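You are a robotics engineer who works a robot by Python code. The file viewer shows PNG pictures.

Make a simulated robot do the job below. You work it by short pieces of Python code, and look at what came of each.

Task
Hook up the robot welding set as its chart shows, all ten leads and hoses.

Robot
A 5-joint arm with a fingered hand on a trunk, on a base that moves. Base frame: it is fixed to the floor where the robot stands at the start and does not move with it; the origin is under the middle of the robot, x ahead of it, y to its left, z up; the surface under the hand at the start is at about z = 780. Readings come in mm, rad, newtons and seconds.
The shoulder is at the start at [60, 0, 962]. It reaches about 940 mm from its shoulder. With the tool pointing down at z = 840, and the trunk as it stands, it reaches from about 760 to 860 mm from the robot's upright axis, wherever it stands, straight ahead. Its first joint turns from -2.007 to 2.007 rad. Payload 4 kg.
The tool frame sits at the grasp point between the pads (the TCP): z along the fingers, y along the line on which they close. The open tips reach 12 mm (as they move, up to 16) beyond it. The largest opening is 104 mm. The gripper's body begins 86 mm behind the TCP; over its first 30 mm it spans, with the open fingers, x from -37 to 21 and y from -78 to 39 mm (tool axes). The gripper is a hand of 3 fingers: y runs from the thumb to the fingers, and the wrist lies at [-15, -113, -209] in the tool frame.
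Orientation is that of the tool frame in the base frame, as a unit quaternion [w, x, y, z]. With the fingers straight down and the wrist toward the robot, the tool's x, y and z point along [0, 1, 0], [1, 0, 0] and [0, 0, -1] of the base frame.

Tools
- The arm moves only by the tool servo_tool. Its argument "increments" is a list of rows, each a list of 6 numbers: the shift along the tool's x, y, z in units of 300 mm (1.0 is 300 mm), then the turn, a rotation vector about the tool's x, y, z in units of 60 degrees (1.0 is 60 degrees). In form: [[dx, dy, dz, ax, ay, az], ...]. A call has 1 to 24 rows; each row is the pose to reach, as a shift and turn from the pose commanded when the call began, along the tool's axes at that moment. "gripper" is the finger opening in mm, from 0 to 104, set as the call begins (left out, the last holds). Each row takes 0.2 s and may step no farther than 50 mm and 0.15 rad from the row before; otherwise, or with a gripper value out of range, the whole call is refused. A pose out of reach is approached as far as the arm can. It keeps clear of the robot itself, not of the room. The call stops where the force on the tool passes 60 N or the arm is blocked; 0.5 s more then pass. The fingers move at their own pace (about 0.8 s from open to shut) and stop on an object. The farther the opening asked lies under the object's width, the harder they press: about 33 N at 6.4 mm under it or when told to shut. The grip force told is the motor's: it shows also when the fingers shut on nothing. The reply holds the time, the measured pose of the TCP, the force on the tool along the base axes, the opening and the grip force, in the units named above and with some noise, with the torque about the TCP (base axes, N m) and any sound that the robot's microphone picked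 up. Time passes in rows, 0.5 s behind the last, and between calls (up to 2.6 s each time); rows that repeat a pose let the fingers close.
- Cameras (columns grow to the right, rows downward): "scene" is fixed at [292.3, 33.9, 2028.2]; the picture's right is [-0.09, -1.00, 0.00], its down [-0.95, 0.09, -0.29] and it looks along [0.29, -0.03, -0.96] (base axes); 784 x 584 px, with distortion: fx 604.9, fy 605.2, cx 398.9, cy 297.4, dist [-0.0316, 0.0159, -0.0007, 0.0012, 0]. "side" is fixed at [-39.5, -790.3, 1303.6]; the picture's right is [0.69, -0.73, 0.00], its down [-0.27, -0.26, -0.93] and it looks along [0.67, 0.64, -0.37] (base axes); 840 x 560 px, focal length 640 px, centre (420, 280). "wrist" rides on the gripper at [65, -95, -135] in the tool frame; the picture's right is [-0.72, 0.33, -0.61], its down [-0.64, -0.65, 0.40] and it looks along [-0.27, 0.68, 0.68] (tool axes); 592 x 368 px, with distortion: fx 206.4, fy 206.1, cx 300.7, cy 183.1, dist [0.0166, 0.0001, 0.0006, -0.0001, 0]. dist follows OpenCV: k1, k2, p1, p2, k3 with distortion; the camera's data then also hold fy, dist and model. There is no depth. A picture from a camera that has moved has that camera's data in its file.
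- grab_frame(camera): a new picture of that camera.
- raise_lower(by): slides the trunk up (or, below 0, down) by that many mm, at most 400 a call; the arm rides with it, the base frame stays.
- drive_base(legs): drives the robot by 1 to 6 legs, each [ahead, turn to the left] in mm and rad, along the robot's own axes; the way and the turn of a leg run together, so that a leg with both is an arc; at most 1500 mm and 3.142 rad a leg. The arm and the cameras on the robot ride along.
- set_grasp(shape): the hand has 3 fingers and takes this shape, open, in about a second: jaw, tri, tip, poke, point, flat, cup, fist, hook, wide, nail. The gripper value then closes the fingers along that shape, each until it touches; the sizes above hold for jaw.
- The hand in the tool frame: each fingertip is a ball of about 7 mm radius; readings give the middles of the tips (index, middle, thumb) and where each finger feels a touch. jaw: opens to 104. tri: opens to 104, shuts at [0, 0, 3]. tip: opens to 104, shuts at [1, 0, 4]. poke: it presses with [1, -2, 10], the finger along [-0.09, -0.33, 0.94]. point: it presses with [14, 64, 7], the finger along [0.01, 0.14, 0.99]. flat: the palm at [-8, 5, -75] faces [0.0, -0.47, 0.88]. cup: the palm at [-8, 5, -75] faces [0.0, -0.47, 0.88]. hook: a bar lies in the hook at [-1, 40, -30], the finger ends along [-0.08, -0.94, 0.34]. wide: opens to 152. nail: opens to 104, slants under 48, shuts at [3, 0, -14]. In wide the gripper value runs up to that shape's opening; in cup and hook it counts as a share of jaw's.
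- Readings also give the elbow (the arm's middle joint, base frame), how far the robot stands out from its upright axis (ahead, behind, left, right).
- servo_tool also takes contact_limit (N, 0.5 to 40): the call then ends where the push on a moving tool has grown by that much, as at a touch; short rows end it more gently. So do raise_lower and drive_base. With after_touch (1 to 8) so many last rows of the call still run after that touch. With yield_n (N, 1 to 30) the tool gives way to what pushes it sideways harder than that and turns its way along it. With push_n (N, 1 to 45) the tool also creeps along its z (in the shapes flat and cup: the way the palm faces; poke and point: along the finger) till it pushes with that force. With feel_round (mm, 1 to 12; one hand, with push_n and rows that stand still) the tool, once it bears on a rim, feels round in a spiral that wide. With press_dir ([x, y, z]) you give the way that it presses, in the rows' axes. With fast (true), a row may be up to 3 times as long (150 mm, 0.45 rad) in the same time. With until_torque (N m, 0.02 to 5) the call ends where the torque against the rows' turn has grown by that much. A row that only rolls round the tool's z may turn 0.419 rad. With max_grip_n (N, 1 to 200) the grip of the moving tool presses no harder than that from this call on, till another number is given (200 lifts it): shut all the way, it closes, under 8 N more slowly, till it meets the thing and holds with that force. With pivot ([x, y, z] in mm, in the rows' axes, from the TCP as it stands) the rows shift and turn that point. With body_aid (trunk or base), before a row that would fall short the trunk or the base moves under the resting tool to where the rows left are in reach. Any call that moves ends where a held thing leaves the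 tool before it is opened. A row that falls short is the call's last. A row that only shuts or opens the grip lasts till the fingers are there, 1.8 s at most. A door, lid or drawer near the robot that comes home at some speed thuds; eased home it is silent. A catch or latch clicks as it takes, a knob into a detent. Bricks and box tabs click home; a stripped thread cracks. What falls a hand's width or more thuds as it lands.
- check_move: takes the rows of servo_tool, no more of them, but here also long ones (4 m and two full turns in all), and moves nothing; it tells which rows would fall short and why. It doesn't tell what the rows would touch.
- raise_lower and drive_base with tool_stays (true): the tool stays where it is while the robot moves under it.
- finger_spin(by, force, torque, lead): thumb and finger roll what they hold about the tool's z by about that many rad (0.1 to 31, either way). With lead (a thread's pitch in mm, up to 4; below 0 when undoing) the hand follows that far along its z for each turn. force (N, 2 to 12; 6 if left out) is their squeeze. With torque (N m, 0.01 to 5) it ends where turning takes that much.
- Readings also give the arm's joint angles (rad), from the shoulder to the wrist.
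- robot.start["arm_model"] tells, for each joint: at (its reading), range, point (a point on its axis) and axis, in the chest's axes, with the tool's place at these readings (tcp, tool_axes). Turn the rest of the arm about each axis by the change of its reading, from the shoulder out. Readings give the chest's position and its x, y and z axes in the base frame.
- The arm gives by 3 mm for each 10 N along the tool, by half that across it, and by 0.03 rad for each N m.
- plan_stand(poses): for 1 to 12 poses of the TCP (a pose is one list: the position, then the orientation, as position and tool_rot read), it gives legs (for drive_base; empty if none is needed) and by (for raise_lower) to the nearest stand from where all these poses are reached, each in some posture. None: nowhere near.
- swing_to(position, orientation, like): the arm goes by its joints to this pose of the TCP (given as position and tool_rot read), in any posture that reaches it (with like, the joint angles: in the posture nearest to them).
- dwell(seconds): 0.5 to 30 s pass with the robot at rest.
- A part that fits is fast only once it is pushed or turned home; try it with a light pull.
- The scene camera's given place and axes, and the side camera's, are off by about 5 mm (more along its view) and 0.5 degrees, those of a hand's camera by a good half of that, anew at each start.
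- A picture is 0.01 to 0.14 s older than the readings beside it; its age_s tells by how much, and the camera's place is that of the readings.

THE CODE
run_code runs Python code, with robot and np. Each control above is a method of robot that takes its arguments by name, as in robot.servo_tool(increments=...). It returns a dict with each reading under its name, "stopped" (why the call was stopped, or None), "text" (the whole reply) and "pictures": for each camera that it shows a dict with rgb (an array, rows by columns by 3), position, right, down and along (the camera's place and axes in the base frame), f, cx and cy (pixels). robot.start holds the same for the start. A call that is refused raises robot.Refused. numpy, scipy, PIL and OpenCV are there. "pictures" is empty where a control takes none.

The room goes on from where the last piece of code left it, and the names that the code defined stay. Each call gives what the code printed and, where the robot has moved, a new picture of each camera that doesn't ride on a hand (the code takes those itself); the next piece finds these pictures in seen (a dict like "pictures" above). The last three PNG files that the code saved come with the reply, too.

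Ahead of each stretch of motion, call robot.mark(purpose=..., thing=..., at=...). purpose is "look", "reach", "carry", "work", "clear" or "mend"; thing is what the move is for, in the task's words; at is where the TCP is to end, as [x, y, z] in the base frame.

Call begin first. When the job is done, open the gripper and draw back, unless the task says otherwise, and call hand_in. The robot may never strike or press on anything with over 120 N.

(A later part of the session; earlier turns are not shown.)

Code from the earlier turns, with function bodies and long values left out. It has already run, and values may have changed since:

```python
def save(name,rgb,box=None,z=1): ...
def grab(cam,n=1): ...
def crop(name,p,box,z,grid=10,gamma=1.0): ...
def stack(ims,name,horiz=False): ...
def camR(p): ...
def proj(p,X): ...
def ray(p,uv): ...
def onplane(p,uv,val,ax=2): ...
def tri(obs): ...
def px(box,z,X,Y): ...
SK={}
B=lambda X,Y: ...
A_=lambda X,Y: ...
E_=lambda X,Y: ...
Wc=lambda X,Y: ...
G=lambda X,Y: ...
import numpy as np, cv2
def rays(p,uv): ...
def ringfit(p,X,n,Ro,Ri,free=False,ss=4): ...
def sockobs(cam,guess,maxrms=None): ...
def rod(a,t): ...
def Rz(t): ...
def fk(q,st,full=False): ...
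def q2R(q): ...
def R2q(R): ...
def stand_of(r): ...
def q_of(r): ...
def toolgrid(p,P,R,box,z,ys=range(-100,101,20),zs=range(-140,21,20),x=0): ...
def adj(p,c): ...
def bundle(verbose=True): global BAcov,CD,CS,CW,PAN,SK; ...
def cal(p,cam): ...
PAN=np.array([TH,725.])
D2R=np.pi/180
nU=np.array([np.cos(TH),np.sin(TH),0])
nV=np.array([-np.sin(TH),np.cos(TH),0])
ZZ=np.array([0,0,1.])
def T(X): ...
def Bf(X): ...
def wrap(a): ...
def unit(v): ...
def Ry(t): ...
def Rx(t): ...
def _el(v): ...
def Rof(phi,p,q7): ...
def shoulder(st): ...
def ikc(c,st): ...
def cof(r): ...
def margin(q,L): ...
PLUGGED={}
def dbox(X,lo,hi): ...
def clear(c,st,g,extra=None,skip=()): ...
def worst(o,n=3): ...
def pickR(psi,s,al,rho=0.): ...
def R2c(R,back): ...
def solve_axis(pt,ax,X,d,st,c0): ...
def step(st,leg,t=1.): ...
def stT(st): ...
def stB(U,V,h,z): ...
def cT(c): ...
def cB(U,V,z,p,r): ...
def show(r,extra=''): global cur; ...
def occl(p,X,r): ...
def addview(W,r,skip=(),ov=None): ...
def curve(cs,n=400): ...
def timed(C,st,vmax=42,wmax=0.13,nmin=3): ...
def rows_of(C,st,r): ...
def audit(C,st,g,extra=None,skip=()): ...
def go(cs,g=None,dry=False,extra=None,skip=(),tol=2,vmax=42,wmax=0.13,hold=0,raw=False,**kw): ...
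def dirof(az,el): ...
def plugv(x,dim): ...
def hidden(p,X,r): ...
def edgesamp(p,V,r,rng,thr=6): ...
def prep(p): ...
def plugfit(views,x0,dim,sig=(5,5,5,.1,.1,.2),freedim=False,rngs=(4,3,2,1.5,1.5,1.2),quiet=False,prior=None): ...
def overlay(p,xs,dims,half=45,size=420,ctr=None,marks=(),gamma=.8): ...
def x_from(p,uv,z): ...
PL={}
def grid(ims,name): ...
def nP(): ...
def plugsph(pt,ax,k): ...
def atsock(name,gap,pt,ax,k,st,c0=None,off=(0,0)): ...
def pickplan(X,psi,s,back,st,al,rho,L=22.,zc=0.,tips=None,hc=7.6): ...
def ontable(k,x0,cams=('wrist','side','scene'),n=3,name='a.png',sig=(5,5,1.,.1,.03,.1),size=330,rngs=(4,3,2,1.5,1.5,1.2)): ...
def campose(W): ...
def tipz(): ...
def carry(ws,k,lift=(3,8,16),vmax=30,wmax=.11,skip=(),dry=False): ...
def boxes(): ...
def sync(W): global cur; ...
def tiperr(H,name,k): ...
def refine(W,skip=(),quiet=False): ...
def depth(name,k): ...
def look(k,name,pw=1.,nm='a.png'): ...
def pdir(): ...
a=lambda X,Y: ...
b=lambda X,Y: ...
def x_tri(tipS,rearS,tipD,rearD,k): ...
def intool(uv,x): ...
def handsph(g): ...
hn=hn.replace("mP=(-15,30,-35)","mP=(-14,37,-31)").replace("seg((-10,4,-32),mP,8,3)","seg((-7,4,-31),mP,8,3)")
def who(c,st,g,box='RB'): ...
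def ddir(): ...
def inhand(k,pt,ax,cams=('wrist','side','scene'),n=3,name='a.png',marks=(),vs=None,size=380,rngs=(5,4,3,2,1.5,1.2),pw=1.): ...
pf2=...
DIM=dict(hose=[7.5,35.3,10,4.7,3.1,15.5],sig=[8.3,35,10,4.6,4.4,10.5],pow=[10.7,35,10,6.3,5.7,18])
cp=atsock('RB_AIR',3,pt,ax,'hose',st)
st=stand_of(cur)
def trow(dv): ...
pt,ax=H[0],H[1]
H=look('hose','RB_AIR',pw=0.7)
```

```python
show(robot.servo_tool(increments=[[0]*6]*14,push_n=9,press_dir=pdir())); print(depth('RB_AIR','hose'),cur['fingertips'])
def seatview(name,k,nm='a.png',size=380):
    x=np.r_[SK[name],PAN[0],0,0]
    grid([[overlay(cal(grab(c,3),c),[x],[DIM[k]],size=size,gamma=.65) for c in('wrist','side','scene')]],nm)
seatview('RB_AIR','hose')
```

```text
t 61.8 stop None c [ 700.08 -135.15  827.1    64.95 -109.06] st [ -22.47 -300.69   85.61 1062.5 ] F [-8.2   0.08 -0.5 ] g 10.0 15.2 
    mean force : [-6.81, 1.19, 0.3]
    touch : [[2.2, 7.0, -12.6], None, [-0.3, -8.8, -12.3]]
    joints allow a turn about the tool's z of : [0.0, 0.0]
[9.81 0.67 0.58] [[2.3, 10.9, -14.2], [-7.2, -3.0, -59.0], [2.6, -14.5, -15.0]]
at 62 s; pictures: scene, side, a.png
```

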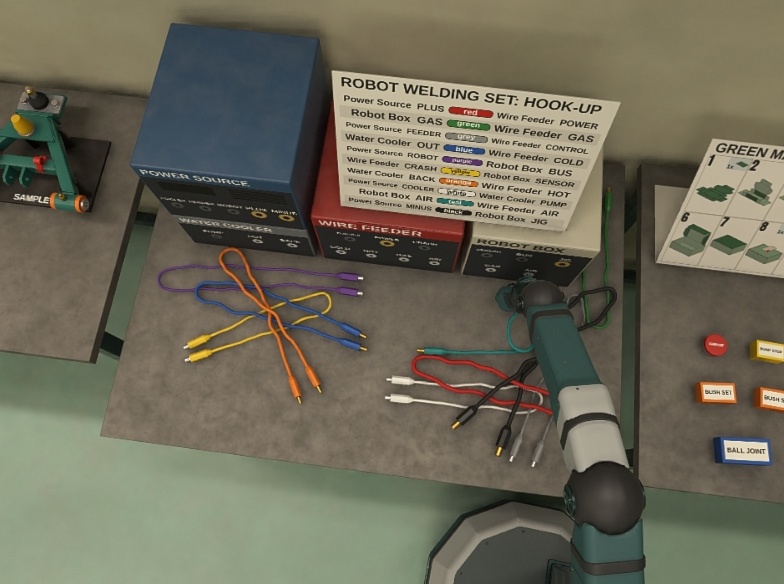

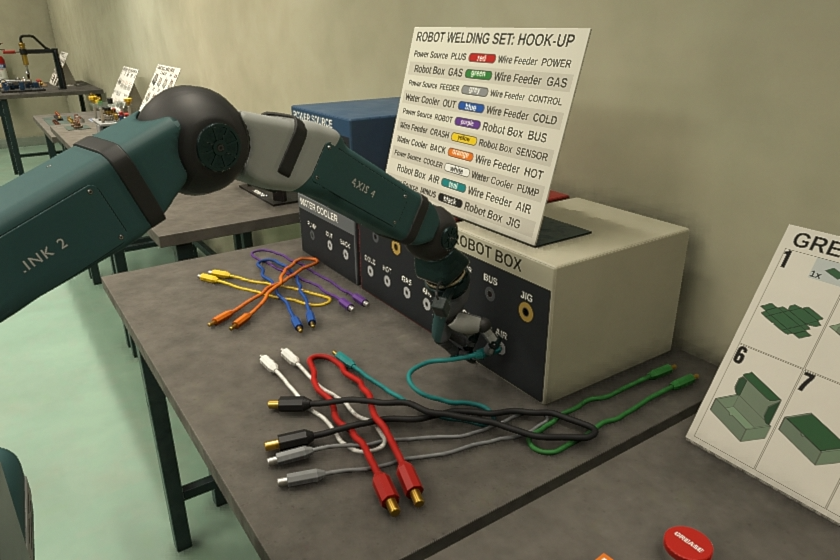

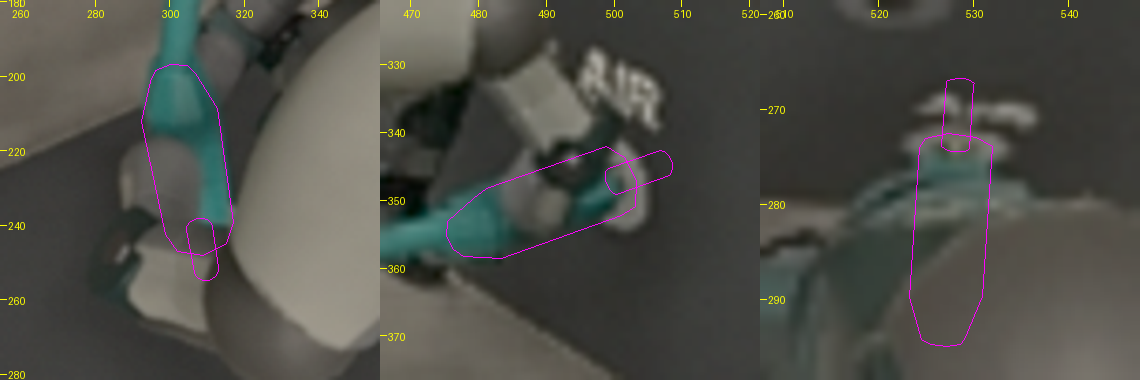

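```python
show(robot.servo_tool(increments=[[0]*6]*10,push_n=14,press_dir=pdir(),max_grip_n=20)); print(depth('RB_AIR','hose'),cur['fingertips'])
seatview('RB_AIR','hose')
```

```text
t 64.0 stop None c [ 706.76 -135.77  826.7    64.97 -109.31] st [ -22.66 -300.73   85.73 1062.5 ] F [-10.86  -0.39  -0.6 ] g 10.1 20.2 
    mean force : [-9.89, 1.24, -0.21]
    touch : [[1.5, 7.5, -13.4], None, [2.1, -7.9, -11.7]]
    joints allow a turn about the tool's z of : [0.0, 0.0]
    heard : snap
[16.48  0.15  0.17] [[2.3, 10.9, -14.2], [-7.2, -3.0, -59.0], [2.8, -14.5, -15.6]]
at 64 s; pictures: scene, side, a.png
```

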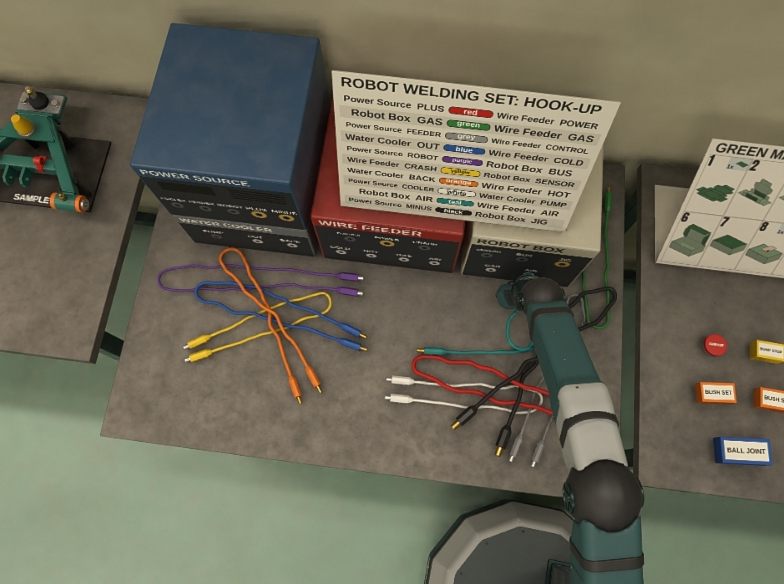

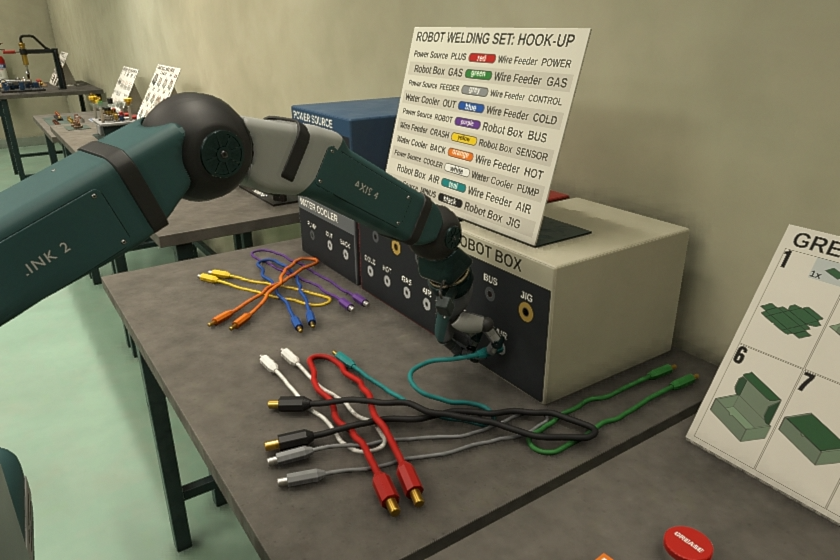

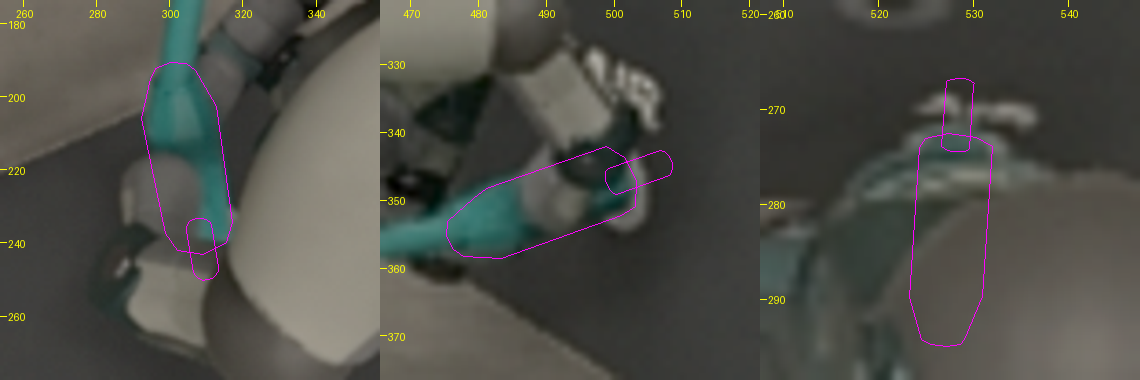

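```python
show(robot.servo_tool(increments=[[0]*6]*7,push_n=4,press_dir=(-np.array(pdir())).tolist())); print(depth('RB_AIR','hose'),cur['fingertips'])
S=grab('scene',4); D=grab('side',4)
grid([[crop(None,S,(370,260,630,440),4,10,0.8)],[crop(None,D,(280,325,540,445),4,10,0.8)]],'a.png')
```

```text
t 65.5 stop None c [ 703.29 -137.23  826.9    64.81 -109.24] st [ -21.34 -300.24   85.61 1062.7 ] F [ 4.13 -2.59  0.5 ] g 9.1 20.2 
    mean force : [2.21, -1.44, 0.06]
    touch : [[3.3, 6.7, -13.3], None, [0.4, -8.2, -10.8]]
    joints allow a turn about the tool's z of : [0.0, 0.0]
[13.01 -1.44  0.45] [[2.3, 10.9, -14.2], [-7.2, -3.0, -59.0], [2.3, -14.3, -14.8]]
at 66 s; pictures: scene, side, a.png
```

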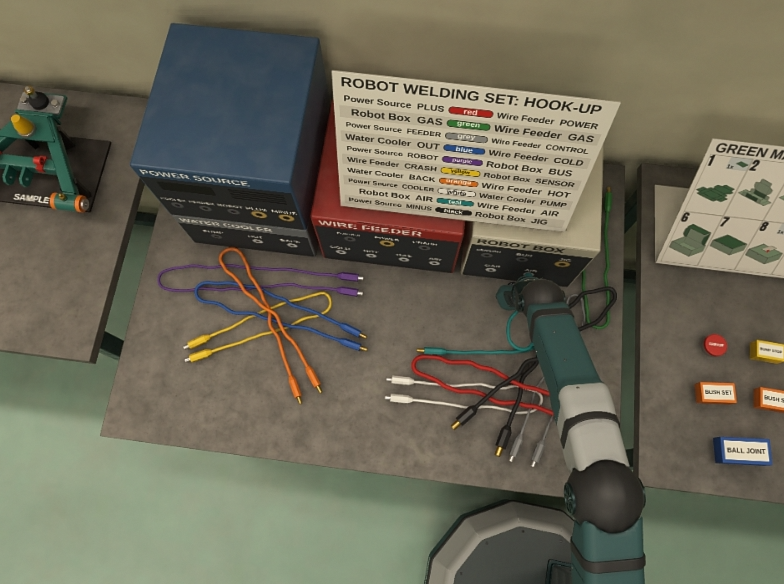

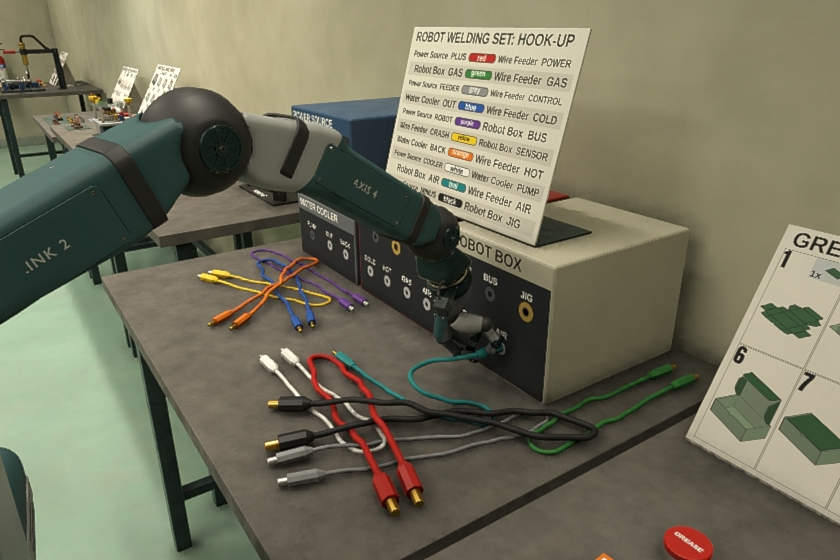

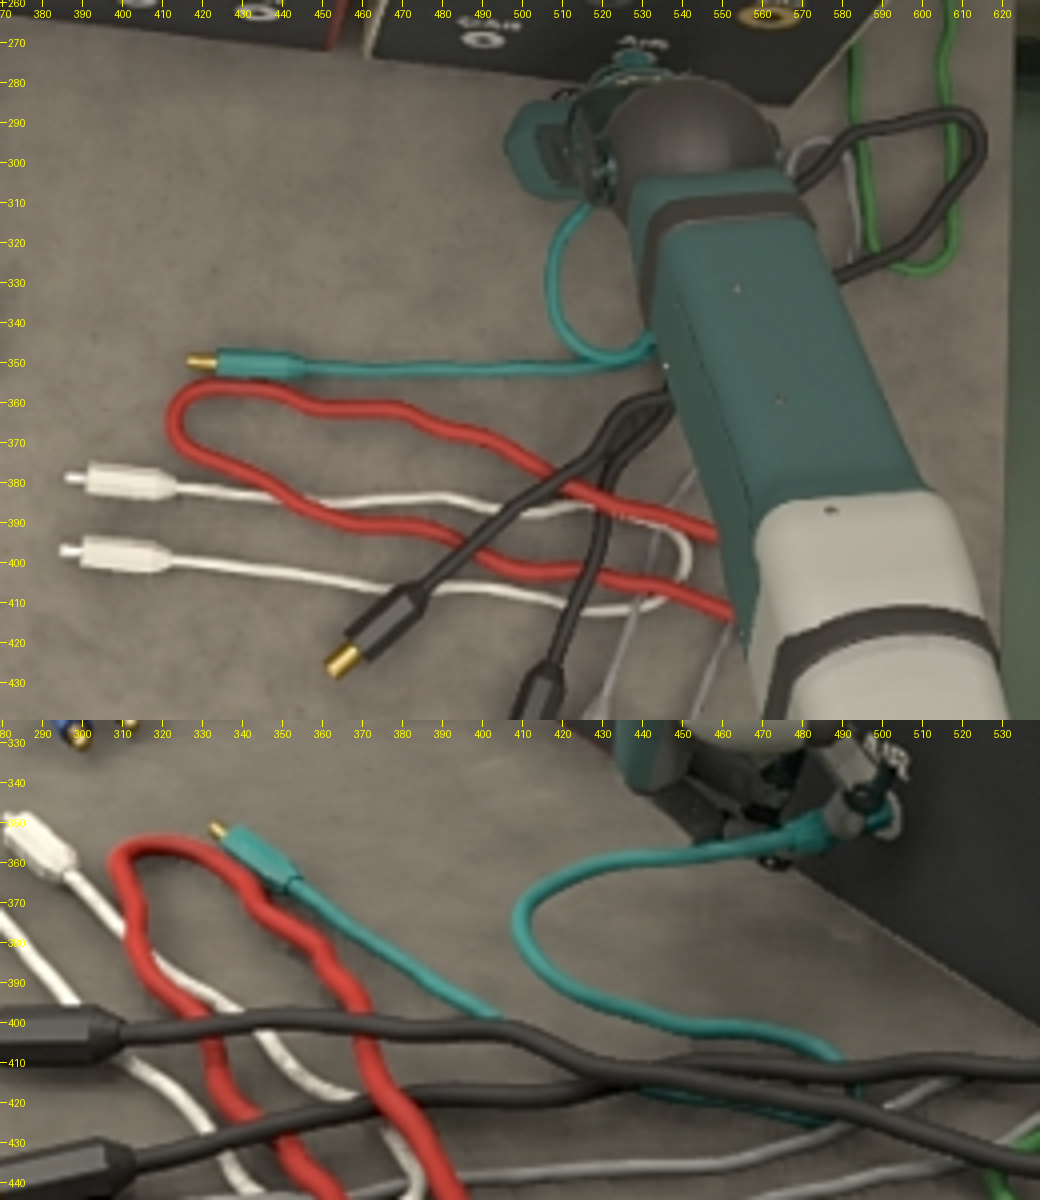

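```python
PLUGGED['RB_AIR']='teal'
Sc=cal(S,'scene'); Dc=cal(D,'side')
a=lambda X,Y:px((370,260),4,X,Y); b=lambda X,Y:px((280,325),4,X,Y-720)
x2=x_tri(a(187,361),a(305,366),b(213,828),b(294,884),'hose')
x2=plugfit([(Dc,cur),(Sc,cur)],x2,DIM['hose'],sig=(3,3,1,.1,.05,.2),rngs=(2,1.5,1.2)); PL['teal2']=x2
print('red edge',[T(onplane(Sc,a(*u),785))[:2] for u in[(225,388),(270,388),(295,395),(325,409)]])
st=stand_of(cur); c0=cof(cur)
for du,dpsi in((0,0),(30,-10),(45,-15),(60,-20)):
    X=x2[:3]+nU*du; cg,e,pt_,ax_,hz=pickplan(X,x2[3]+dpsi*D2R,1,False,st,36*D2R,0,L=24,hc=8.8); print(du,cT(cg),np.degrees(e).round(1),ikc(cg,st)[2].round(),worst(clear(cg,st,28)[0]))
ci=atsock('WF_AIR',-15.5,pt_,ax_,'hose',st); print(cT(ci),ikc(ci,st)[2],worst(clear(ci,st,12)[0]))
```

```text
[540.44  85.32 788.91] [545.12  23.26 789.42] 62.2 0.06 0.13
  fit face [541.73  68.64 789.23] az 93.4 el -0.0 roll 7 n [48, 57] med 0.64 sd [0.19 0.33 0.25] [0.45 0.79] 
red edge [array([529.39,  63.7 ]), array([532.28,  40.11]), array([530.15,  26.63]), array([524.62,  10.19])]
0 [545.13  51.68 776.33  40.25  50.36] -17.2 477.0 [('tips', 1.8), ('table', 1.9), ('RB_AIR', 129.8)]
30 [571.06  51.76 776.33  40.25  50.36] -8.1 499.0 [('tips', 1.8), ('table', 1.9), ('WF', 111.3)]
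45 [584.05  52.08 776.33  40.25  50.36] -3.6 510.0 [('tips', 1.8), ('table', 1.9), ('WF', 98.6)]
60 [597.06  52.57 776.33  40.25  50.36] 1.1 522.0 [('tips', 1.8), ('table', 1.9), ('WF', 85.8)]
[705.24  80.19 828.63  58.84 139.96] 638.7907184250154 [('WF', 16.3), ('table', 17.6), ('RB', 32.2)]
at 66 s; pictures: none, as the robot has not moved
```

```python
def away(c,st,out=45,back=15):
    R=ikc(c,st)[1]; n=nP(); v=-R[:,2]; v=unit(v-n*(v@n)); return c+np.r_[v*out-n*back,0,0]
def release(g=28,name=''):
    robot.mark(purpose='clear',thing=name,at=away(cof(cur),stand_of(cur))[:3].tolist())
    show(robot.servo_tool(increments=[[0]*6],gripper=g)); print(cur['fingertips'])
release(28,'teal plug in Robot Box AIR')
c0=cof(cur); st=stand_of(cur)
cg,e,pt,ax,hz=pickplan(x2[:3],x2[3],1,False,st,36*D2R,0,L=22,hc=8.8)
robot.mark(purpose='reach',thing='teal hose, second plug',at=cg[:3].tolist())
w1=away(c0,st,50,15); w2=w1+np.r_[-nU*60+nV*40+ZZ*50,0,0.5]; w3=cg+np.r_[ZZ*110,0,0]; ch=cg+np.r_[ZZ*22,0,0]
go([away(c0,st,25,5),w1,w2,w3,ch],skip=('RB_AIR',),wmax=.145)
print(cur['fingertips'],tipz())
x2=ontable('hose',x2,rngs=(3,2,1.5,1.2))
```

```text
t 67.1 stop None c [ 703.41 -137.3   826.7    64.8  -109.25] st [ -21.77 -300.13   85.61 1062.7 ] F [-0.52 -0.42  1.  ] g 29.5 0.0 
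    mean force : [0.27, -0.03, 0.09]
    joints allow a turn about the tool's z of : [0.0, 0.0]
[[2.1, 21.9, -13.7], [-8.8, -3.8, -48.7], [1.6, -22.4, -14.8]]
rows 23 clear [('RB', 18.1), ('tips', 23.8), ('table', 23.9), ('WF', 82.8)] margin 0.65
t 72.3 stop None c [541.4   54.5  800.1   40.41  50.22] st [ -21.89 -300.05   85.61 1062.7 ] F [-0.41  0.94 -0.1 ] g 27.6 0.0 
    joints allow a turn about the tool's z of : [0.0, 0.0]
   err [-3.59  0.82  1.77  0.16 -0.14]
[[1.9, 21.7, -12.3], [-9.0, -4.0, -48.3], [1.6, -22.4, -14.8]] [30.75 32.67]
  fit face [541.02  69.18 788.67] az 94.8 el 1.2 roll 5 n [100, 40, 50] med 0.74 sd [0.19 0.1  0.27] [0.55 0.76]
at 72 s; pictures: scene, side, a.png
```

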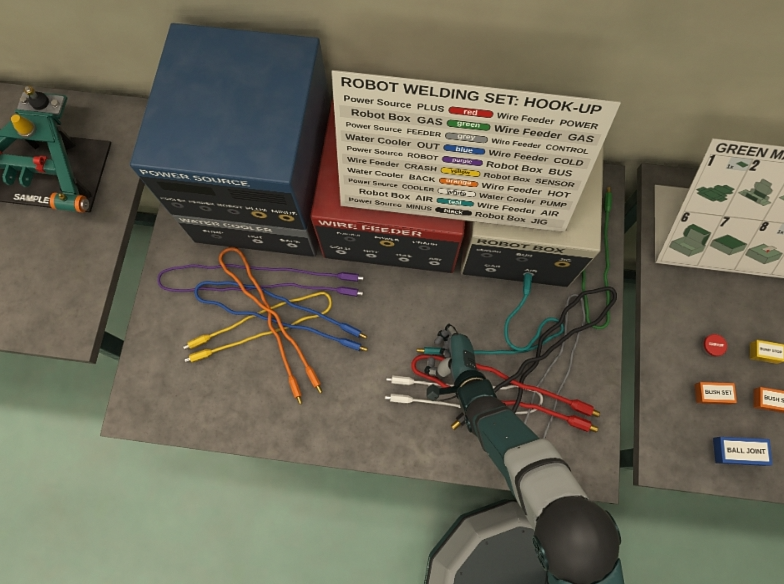

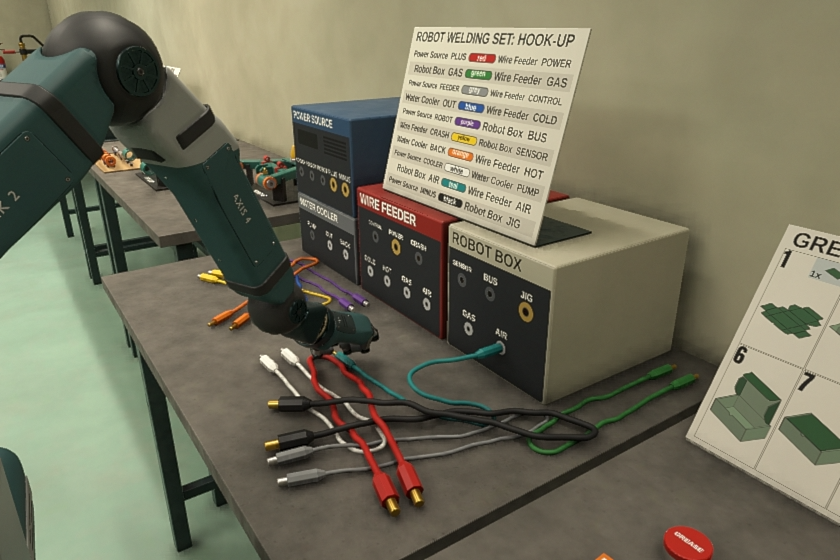

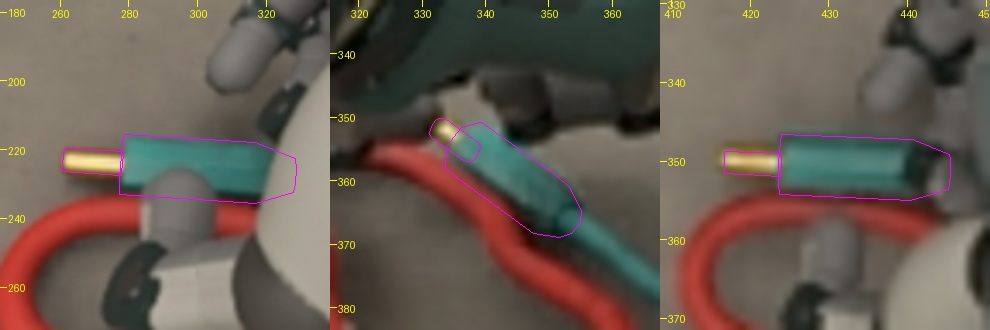

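```python
hn=hn.replace("mP=(-14,37,-31)","mP=(-14,32,-28)").replace("seg((-7,4,-31),mP,8,3)","seg((-6,3,-31),mP,7.5,3)"); exec(hn)
ca=pickplan(x2[:3]-ZZ*1,x2[3],1,False,st,32*D2R,0,L=22,hc=8.8)[0]
cb=pickplan(x2[:3]+nU*62-nV*2-ZZ*1,x2[3]-18*D2R,1,False,st,30*D2R,0,L=24,hc=8.8)[0]
up=lambda c,h:c+np.r_[ZZ*h,0,0]
robot.mark(purpose='work',thing='slide the teal plug clear of the red lead',at=up(cb,9).tolist()[:3])
C=[up(ca,16),up(ca,10),up(ca+(cb-ca)*.06,9)]+[up(ca+(cb-ca)*t,9) for t in(.18,.32,.47,.62,.76,.88,.96,1)]
go(C,raw=True); print(cur['fingertips'],tipz())
x=x2.copy(); x[:3]+=nU*55; x[3]-=15*D2R
S=grab('scene',3); W=grab('wrist',3)
grid([[overlay(cal(p,c),[x],[DIM['hose']],half=70,size=500) for p,c in((W,'wrist'),(S,'scene'))]],'a.png')
```

```text
rows 11 clear [('tips', 10.8), ('table', 11.1), ('WF', 80.9), ('RB', 82.3)] margin 0.72
t 74.7 stop None c [600.99  51.32 782.5   43.58  43.9 ] st [ -21.79 -300.03   85.61 1062.7 ] F [ 0.31 -0.03 -0.1 ] g 27.6 0.1 
    joints allow a turn about the tool's z of : [0.0, 0.0]
   err [ 2.04  1.79 -2.16 -0.18  0.09]
[[1.9, 21.7, -12.3], [-9.0, -4.0, -48.3], [1.6, -22.4, -14.8]] [13.73 15.66]
at 75 s; pictures: scene, side, a.png
```

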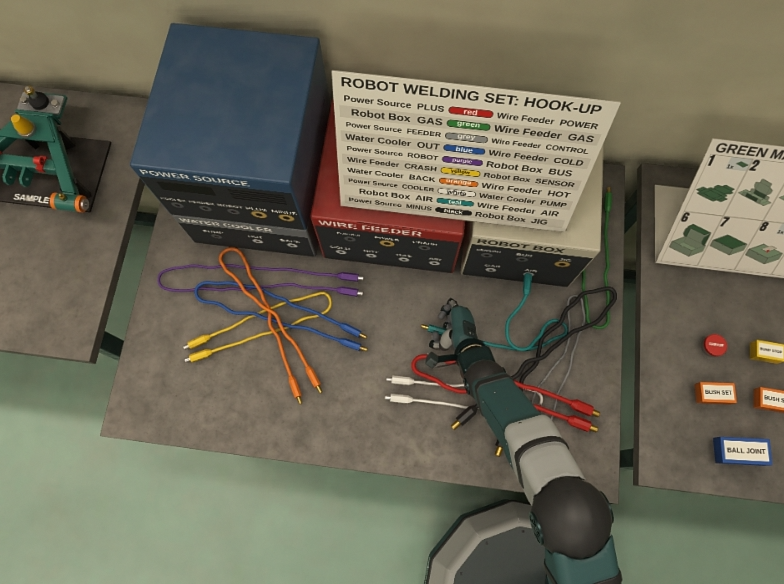

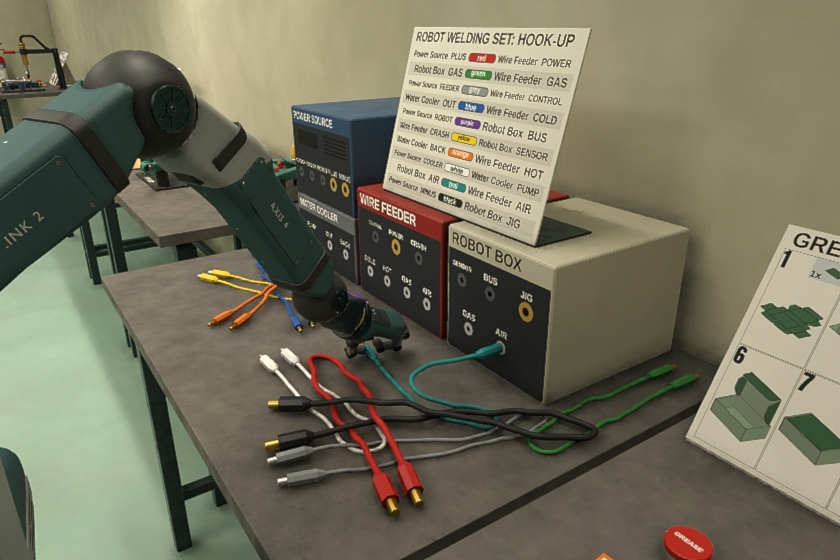

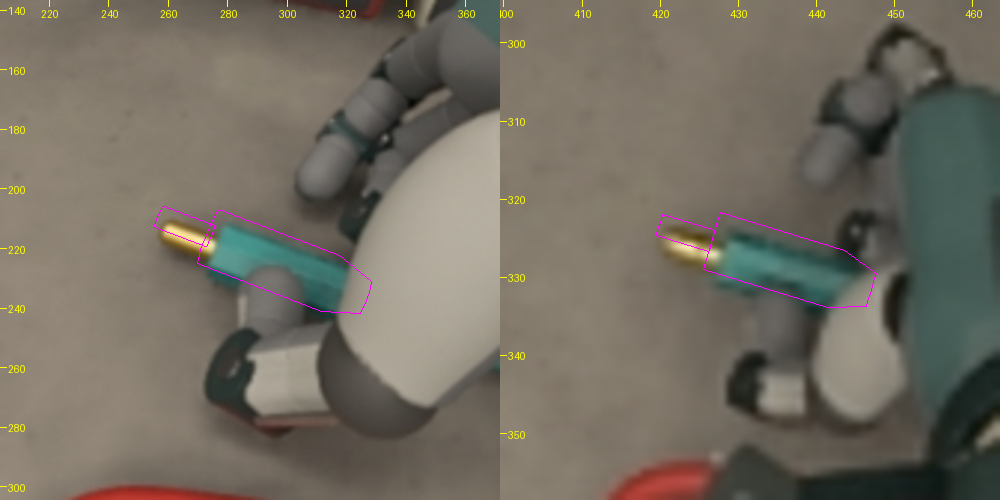

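```python
def sync(W,quiet=False):
    global cur
    P,R=campose(W)
    if not quiet: print('  sync',T(P-np.array(cur['position'])))
    cur=dict(cur); cur['position']=P.tolist(); cur['tool_rot']=R2q(R)
def ontable(k,x0,cams=('wrist','side','scene'),n=3,name='a.png',sig=(5,5,1.,.1,.03,.1),size=330,rngs=(4,3,2,1.5,1.5,1.2)):
    raw=[(grab(c,n),c) for c in cams]; vs=[(cal(p,c),cur) for p,c in raw]; x0=np.array(x0,float)
    x=plugfit(vs,x0,DIM[k],sig=sig,rngs=rngs)
    if cams[0]=='wrist': sync(raw[0][0])
    if name: grid([[overlay(p,[x],[DIM[k]],size=size) for p,_ in vs]],name)
    return x
x[:3]-=nU*3; x[4:]=0
x=ontable('hose',x,sig=(5,5,1,.1,.03,.4)); st=stand_of(cur)
ZT=780.6
cg,e,pt,ax,hz=pickplan(x[:3]-ZZ*1,x[3],1,False,st,30*D2R,0,L=29,hc=8.8); print(cT(cg),np.degrees(e))
robot.mark(purpose='reach',thing='teal hose, second plug',at=cg[:3].tolist())
go([up(cg,5),up(cg,2)],raw=True)
show(robot.servo_tool(increments=[[0]*6]*4,push_n=3,press_dir=ddir())); print(cur['fingertips'],tipz())
```

```text
fit face [591.92  66.64 789.41] az 80.9 el 0.7 roll 1 n [108, 32, 51] med 0.52 sd [0.16 0.08 0.26] [0.33 0.5 ] 
  sync [-0.52  0.26 -0.39]
[588.77  43.71 775.86  43.76  43.81] -2.425637005565219
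rows 2 clear [('tips', 3.8), ('table', 4.2), ('WF', 91.3), ('RB', 91.6)] margin 0.85
t 75.6 stop None c [587.73  42.13 779.7   43.53  43.73] st [ -21.87 -300.15   85.61 1062.7 ] F [-0.09 -0.53 -0.7 ] g 27.6 0.0 
    joints allow a turn about the tool's z of : [0.0, 0.0]
   err [-1.04 -1.58  1.84 -0.23 -0.08]
t 76.6 stop None c [587.8   41.33 775.8   43.53  43.72] st [ -23.05 -301.33   85.61 1061.8 ] F [0.66 0.24 1.7 ] g 27.4 0.1 
    mean force : [-0.06, -0.04, 0.85]
    touch : [None, [-11.4, 4.2, -23.8], None]
    joints allow a turn about the tool's z of : [0.0, 0.0]
[[1.9, 21.7, -12.3], [-9.0, -4.0, -48.3], [1.6, -22.4, -14.8]] [6.89 8.71]
at 77 s; pictures: scene, side, a.png
```

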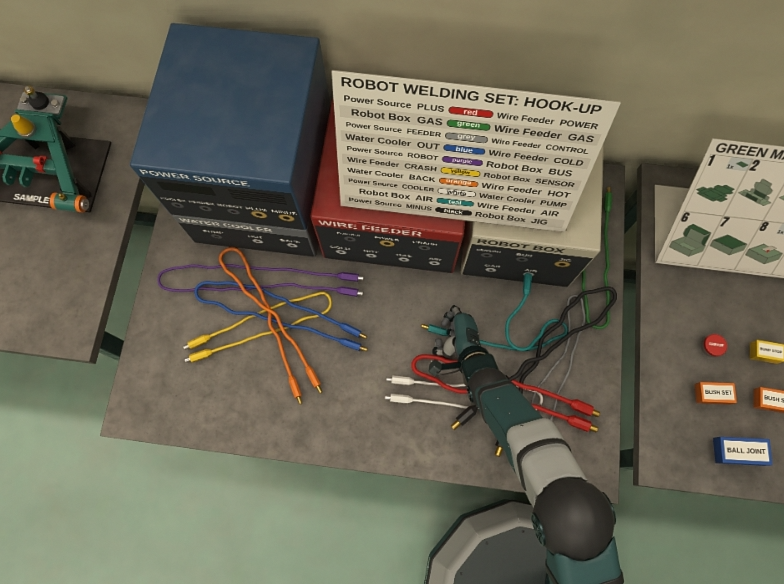

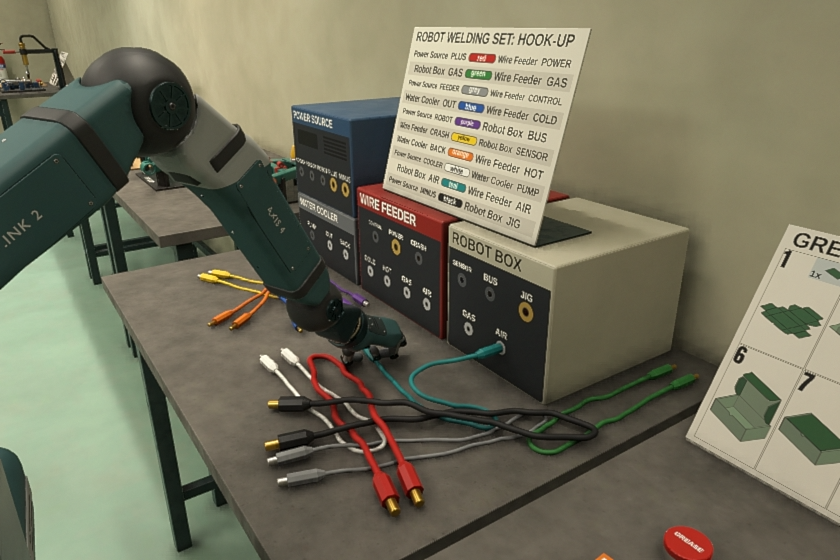

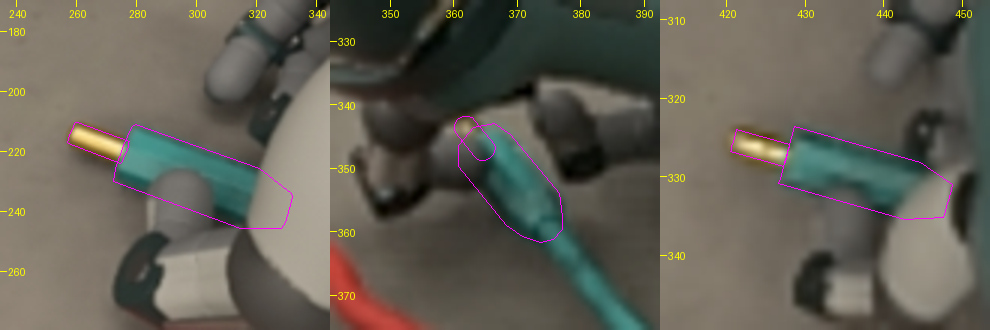

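```python
def shut(f=12):
    show(robot.servo_tool(increments=[[0]*6],gripper=0,max_grip_n=f)); print(cur['fingertips'],tipz())
    return cur['gripper_width']>5 and cur['finger_force']>2
robot.mark(purpose='carry',thing='teal hose to Wire Feeder AIR',at=(SK['WF_AIR']-nU*15).tolist())
ok=shut(15)
H=inhand('hose',pt,ax,pw=.3)
```

```text
t 77.9 stop None c [586.96  41.87 775.8   43.68  43.77] st [ -22.78 -301.17   85.61 1061.7 ] F [-0.23 -0.36 -0.4 ] g 11.8 15.1 
    mean force : [-0.21, -0.1, 1.6]
    touch : [[2.6, 7.3, -15.4], [-10.4, 4.4, -24.7], [4.4, -7.9, -14.0]]
    joints allow a turn about the tool's z of : [0.0, 0.0]
[[2.7, 11.9, -13.5], [-8.6, -2.9, -49.1], [2.8, -14.5, -16.5]] [ 8.26 10.86]
  fit face [587.48  67.44 794.14] az 83.7 el 5.7 roll 177 n [139, 7, 53] med 0.42 sd [0.19 0.07 0.28] [0.41 0.6 ] 
  in hand [30.75 -5.44 -4.51] [0.908, -0.088, 0.409] offset y,out [-1.69 -1.76] L 30.1
at 78 s; pictures: scene, side, a.png
```

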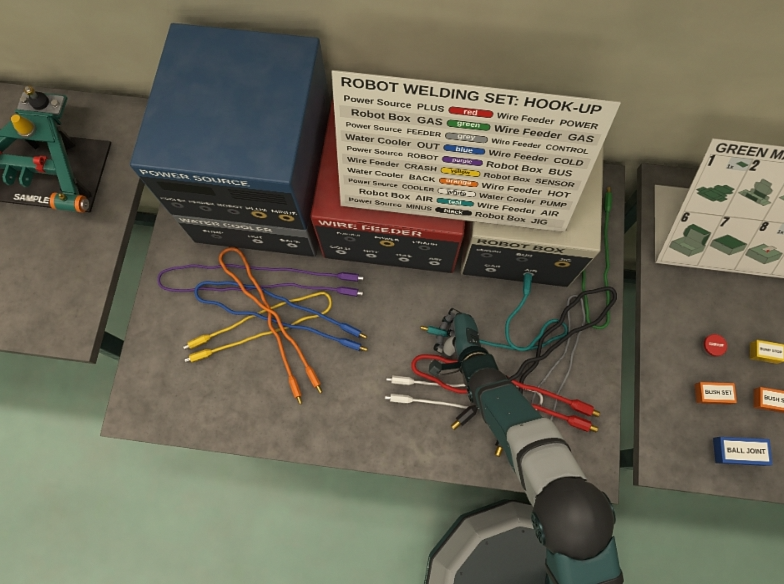

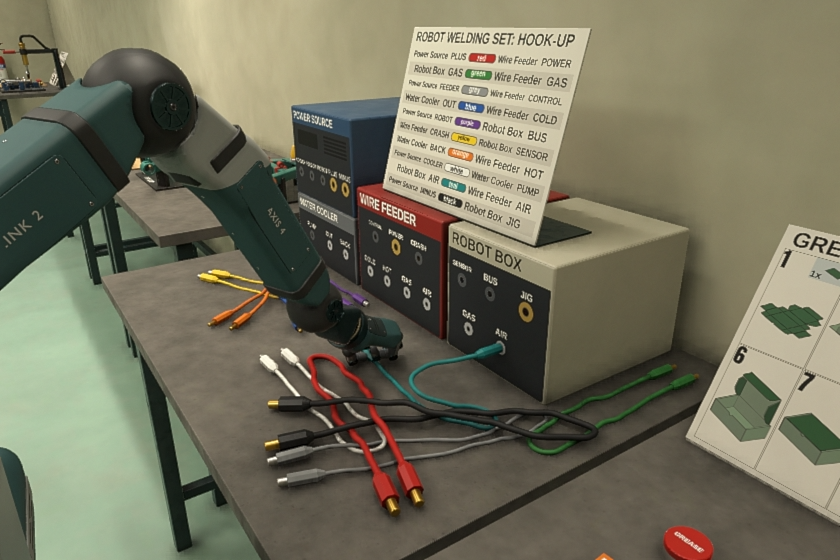

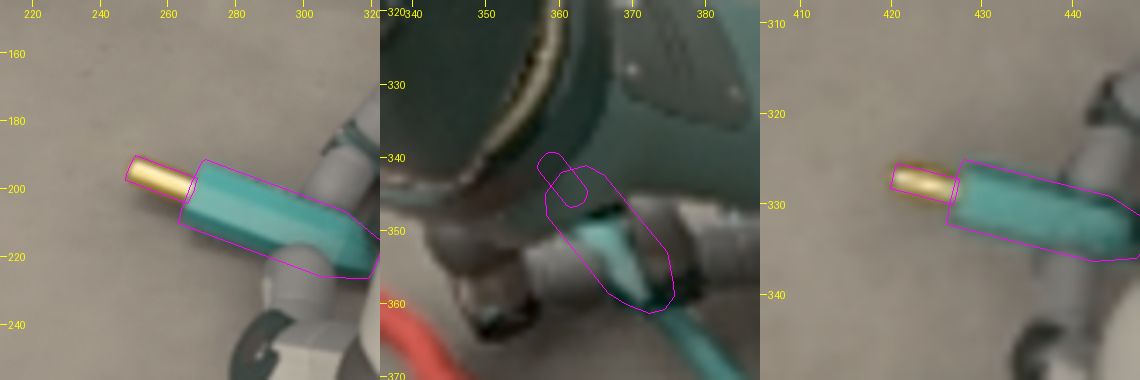

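```python
pt,ax=H[0],H[1]; sync(H[3][0][0]); st=stand_of(cur); c0=cof(cur)
ci=atsock('WF_AIR',-15.5,pt,ax,'hose',st); print(cT(ci),ikc(ci,st)[2],worst(clear(ci,st,12)[0]),who(ci,st,12,'WF'))
cp=atsock('WF_AIR',10,pt,ax,'hose',st)
carry([c0+np.r_[ZZ*60,0,0.1],0.5*(c0+cp)+np.r_[-nU*15+ZZ*45,0,0],cp+np.r_[-nU*20+ZZ*8,0,0],cp],'hose',vmax=25,wmax=.12); print(cur['fingertips'])
H=look('hose','WF_AIR',pw=0.7)
```

```text
sync [ 1.08  0.59 -0.94]
[695.4   79.92 822.41  72.66 133.54] 679.1036933899185 [('WF', 2.2), ('RB', 13.9), ('table', 24.0)] [([66.0, -100.0, -140.0], np.float64(2.2)), ([70.0, -110.0, -150.0], np.float64(5.9)), ([58.0, -104.0, -150.0], np.float64(19.6))]
rows 20 clear [('tips', 3.8), ('table', 4.2), ('WF', 9.6), ('RB', 32.9)] margin 0.37
t 82.3 stop None c [670.46  78.89 822.2   72.74 134.06] st [ -22.76 -301.26   85.61 1061.7 ] F [ 0.56 -0.7  -0.4 ] g 9.2 15.3 
    touch : [[3.6, 6.7, -14.9], None, [3.7, -8.4, -12.8]]
    joints allow a turn about the tool's z of : [0.0, 0.0]
   err [ 0.56 -1.2  -0.26  0.19 -0.33]
[[2.7, 11.9, -13.5], [-8.1, -2.3, -59.0], [3.4, -13.6, -15.4]]
  rings ['WF_CRASH', 'WF_GAS', 'WF_AIR', 'RB_GAS'] shift [-0.24 -0.19 -0.44] [-0.05  0.03  0.01] res 0.08
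  fit face [696.28  72.17 832.47] az 3.3 el -1.4 roll -132 n [124, 12, 31] med 0.51 sd [0.13 0.07 0.27] [0.27 0.94] 
  in hand [29.22 -5.18 -1.16] [0.88, -0.109, 0.463] offset y,out [-1.13 -0.33] L 29.6
  tip-socket [-10.19   3.52  -3.87] ang [ 3.56 -1.43]
at 82 s; pictures: scene, side, a.png
```

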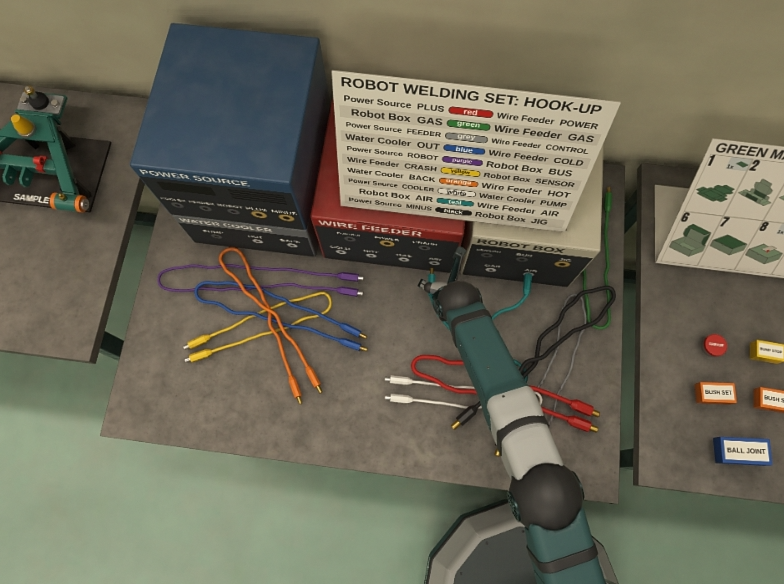

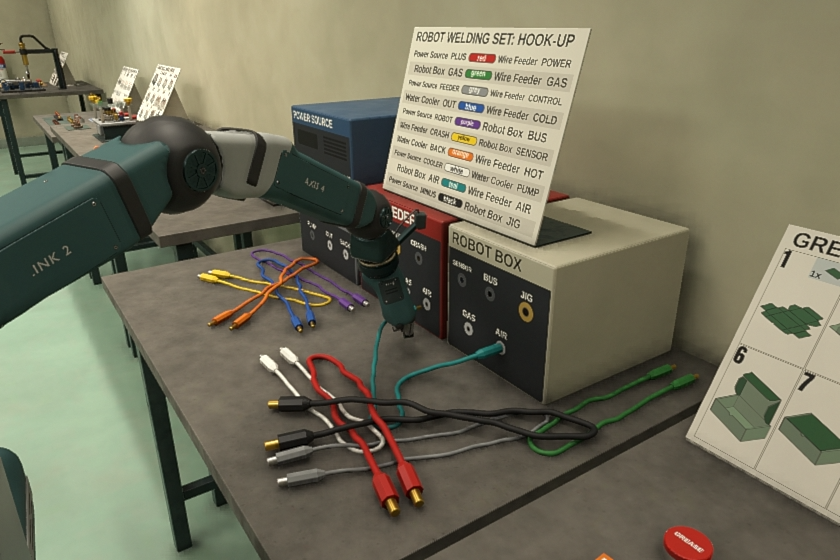

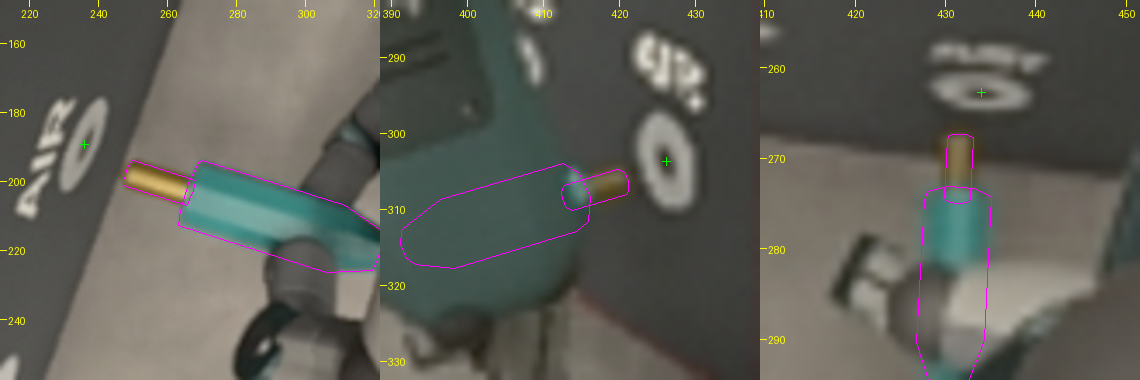

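```python
def align(name,k,gap=3,pw=.7):
    global pt,ax,H
    pt,ax=H[0],H[1]; sync(H[3][0][0],True); st=stand_of(cur)
    cp=atsock(name,gap,pt,ax,k,st,c0=cof(cur)); ci=atsock(name,-DIM[k][5],pt,ax,k,st,c0=cp); print('seated:',worst(clear(ci,st,12,skip=(name,))[0]),'reach %.0f'%ikc(ci,st)[2])
    go([cp],vmax=7,wmax=.07,tol=-3)
    H=look(k,name,pw=pw); return H
H=align('WF_AIR','hose')
```

```text
seated: [('WF', 8.8), ('RB', 13.5), ('table', 24.6)] reach 671
rows 4 clear [('table', 23.4), ('WF', 27.3), ('RB', 29.7), ('tips', 35.6)] margin 0.37
t 83.6 stop None c [676.51  78.35 824.2   70.31 137.97] st [ -22.95 -301.3    85.61 1061.7 ] F [-1.31 -0.59 -0.3 ] g 9.2 15.3 
    touch : [[2.7, 7.0, -14.4], None, [3.2, -8.3, -12.0]]
    joints allow a turn about the tool's z of : [0.0, 0.0]
   err [-1.23 -1.05 -0.57 -0.26  0.1 ]
  rings ['WF_CRASH', 'WF_GAS', 'WF_AIR', 'RB_GAS'] shift [-0.37  0.1  -0.86] [-0.08  0.    0.04] res 0.12
  fit face [702.47  69.61 835.63] az 0.2 el -0.9 roll -127 n [129, 21, 26] med 0.50 sd [0.14 0.07 0.24] [0.33 1.1 ] 
  in hand [29.24 -5.47 -1.53] [0.872, -0.1, 0.479] offset y,out [-1.76 -1.15] L 29.5
  tip-socket [-3.96  0.16 -0.57] ang [ 0.46 -0.92]
at 84 s; pictures: scene, side, a.png
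```

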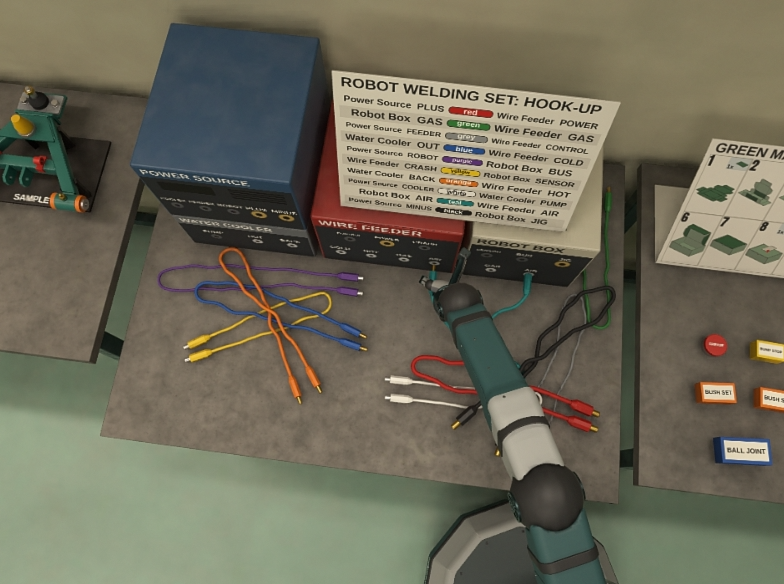

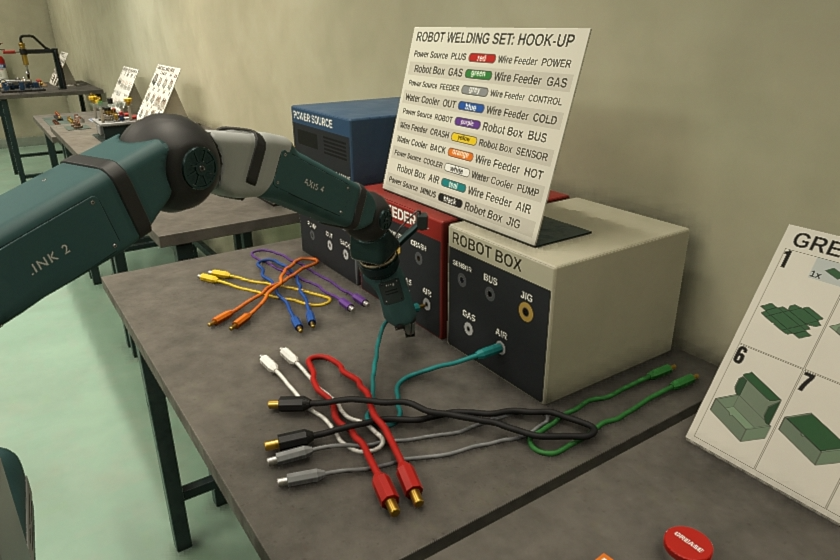

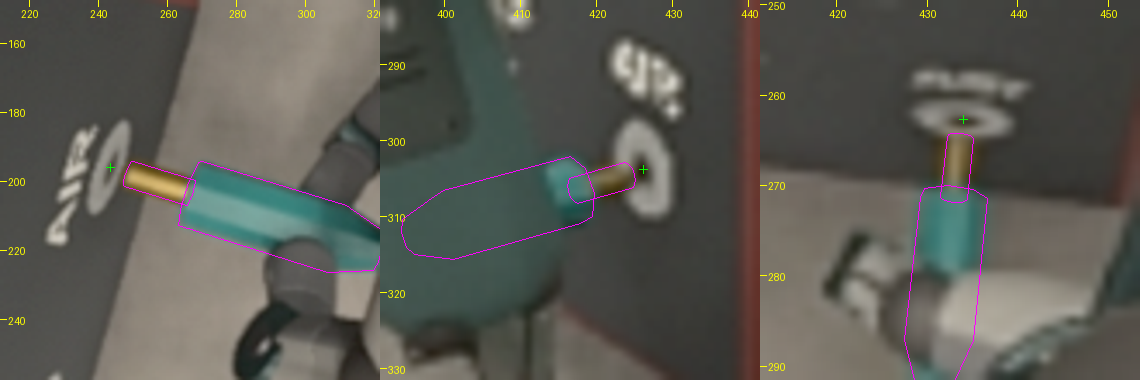

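```python
def enter(name,k,lead,f=5,n=9):
    global pt,ax
    pt,ax=H[0],H[1]; sync(H[3][0][0],True); e=depth(name,k)
    robot.mark(purpose='work',thing='%s plug into %s'%(lead,LONG(name)),at=atsock(name,-DIM[k][5],pt,ax,k,stand_of(cur),c0=cof(cur))[:3].tolist())
    dv=-(e[1]*np.cross(ZZ,nP())+e[2]*ZZ)
    show(robot.servo_tool(increments=[trow(dv)]*n,push_n=f,press_dir=pdir())); d=depth(name,k); F=np.array(cur['ft_force'])@nP(); print('depth',d,'F %.1f'%F)
    return d[0]>2.5 and d[0]+F*0.25>2.0 and not cur['stopped']
def home(name,k,lead,f=15,n=13,grip=20):
    show(robot.servo_tool(increments=[[0]*6]*n,push_n=f,press_dir=pdir(),max_grip_n=grip)); print('depth',depth(name,k),cur['fingertips'])
    if 'snap' in str(cur.get('heard','')) or 'click' in str(cur.get('heard','')): PLUGGED[name]=lead; return True
    return False
def LONG(n): return dict(PS='Power Source',WC='Water Cooler',WF='Wire Feeder',RB='Robot Box')[n[:2]]+' '+n[3:]
if enter('WF_AIR','hose','teal'): print(home('WF_AIR','hose','teal'))
seatview('WF_AIR','hose')
```

```text
t 85.6 stop None c [685.5   78.85 826.7   70.44 137.72] st [ -23.07 -301.23   85.73 1061.7 ] F [-3.46  0.38  0.7 ] g 9.3 15.0 
    mean force : [-1.28, -0.47, -0.2]
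    touch : [[2.9, 7.3, -14.3], None, [5.0, -8.2, -12.6]]
    joints allow a turn about the tool's z of : [0.0, 0.0]
depth [ 4.59 -0.55  2.24] F -3.5
t 88.5 stop None c [697.18  78.28 824.9   70.44 137.33] st [ -24.05 -300.01   85.73 1062.2 ] F [-11.2    1.69   1.3 ] g 9.3 19.8 
    mean force : [-8.47, 1.52, -0.2]
    touch : [[4.3, 7.0, -12.7], None, [2.6, -7.6, -13.1]]
    joints allow a turn about the tool's z of : [0.0, 0.0]
depth [16.25 -1.17  0.41] [[3.2, 11.3, -14.9], [-8.1, -2.3, -59.0], [0.5, -13.3, -14.3]]
False
at 89 s; pictures: scene, side, a.png
```

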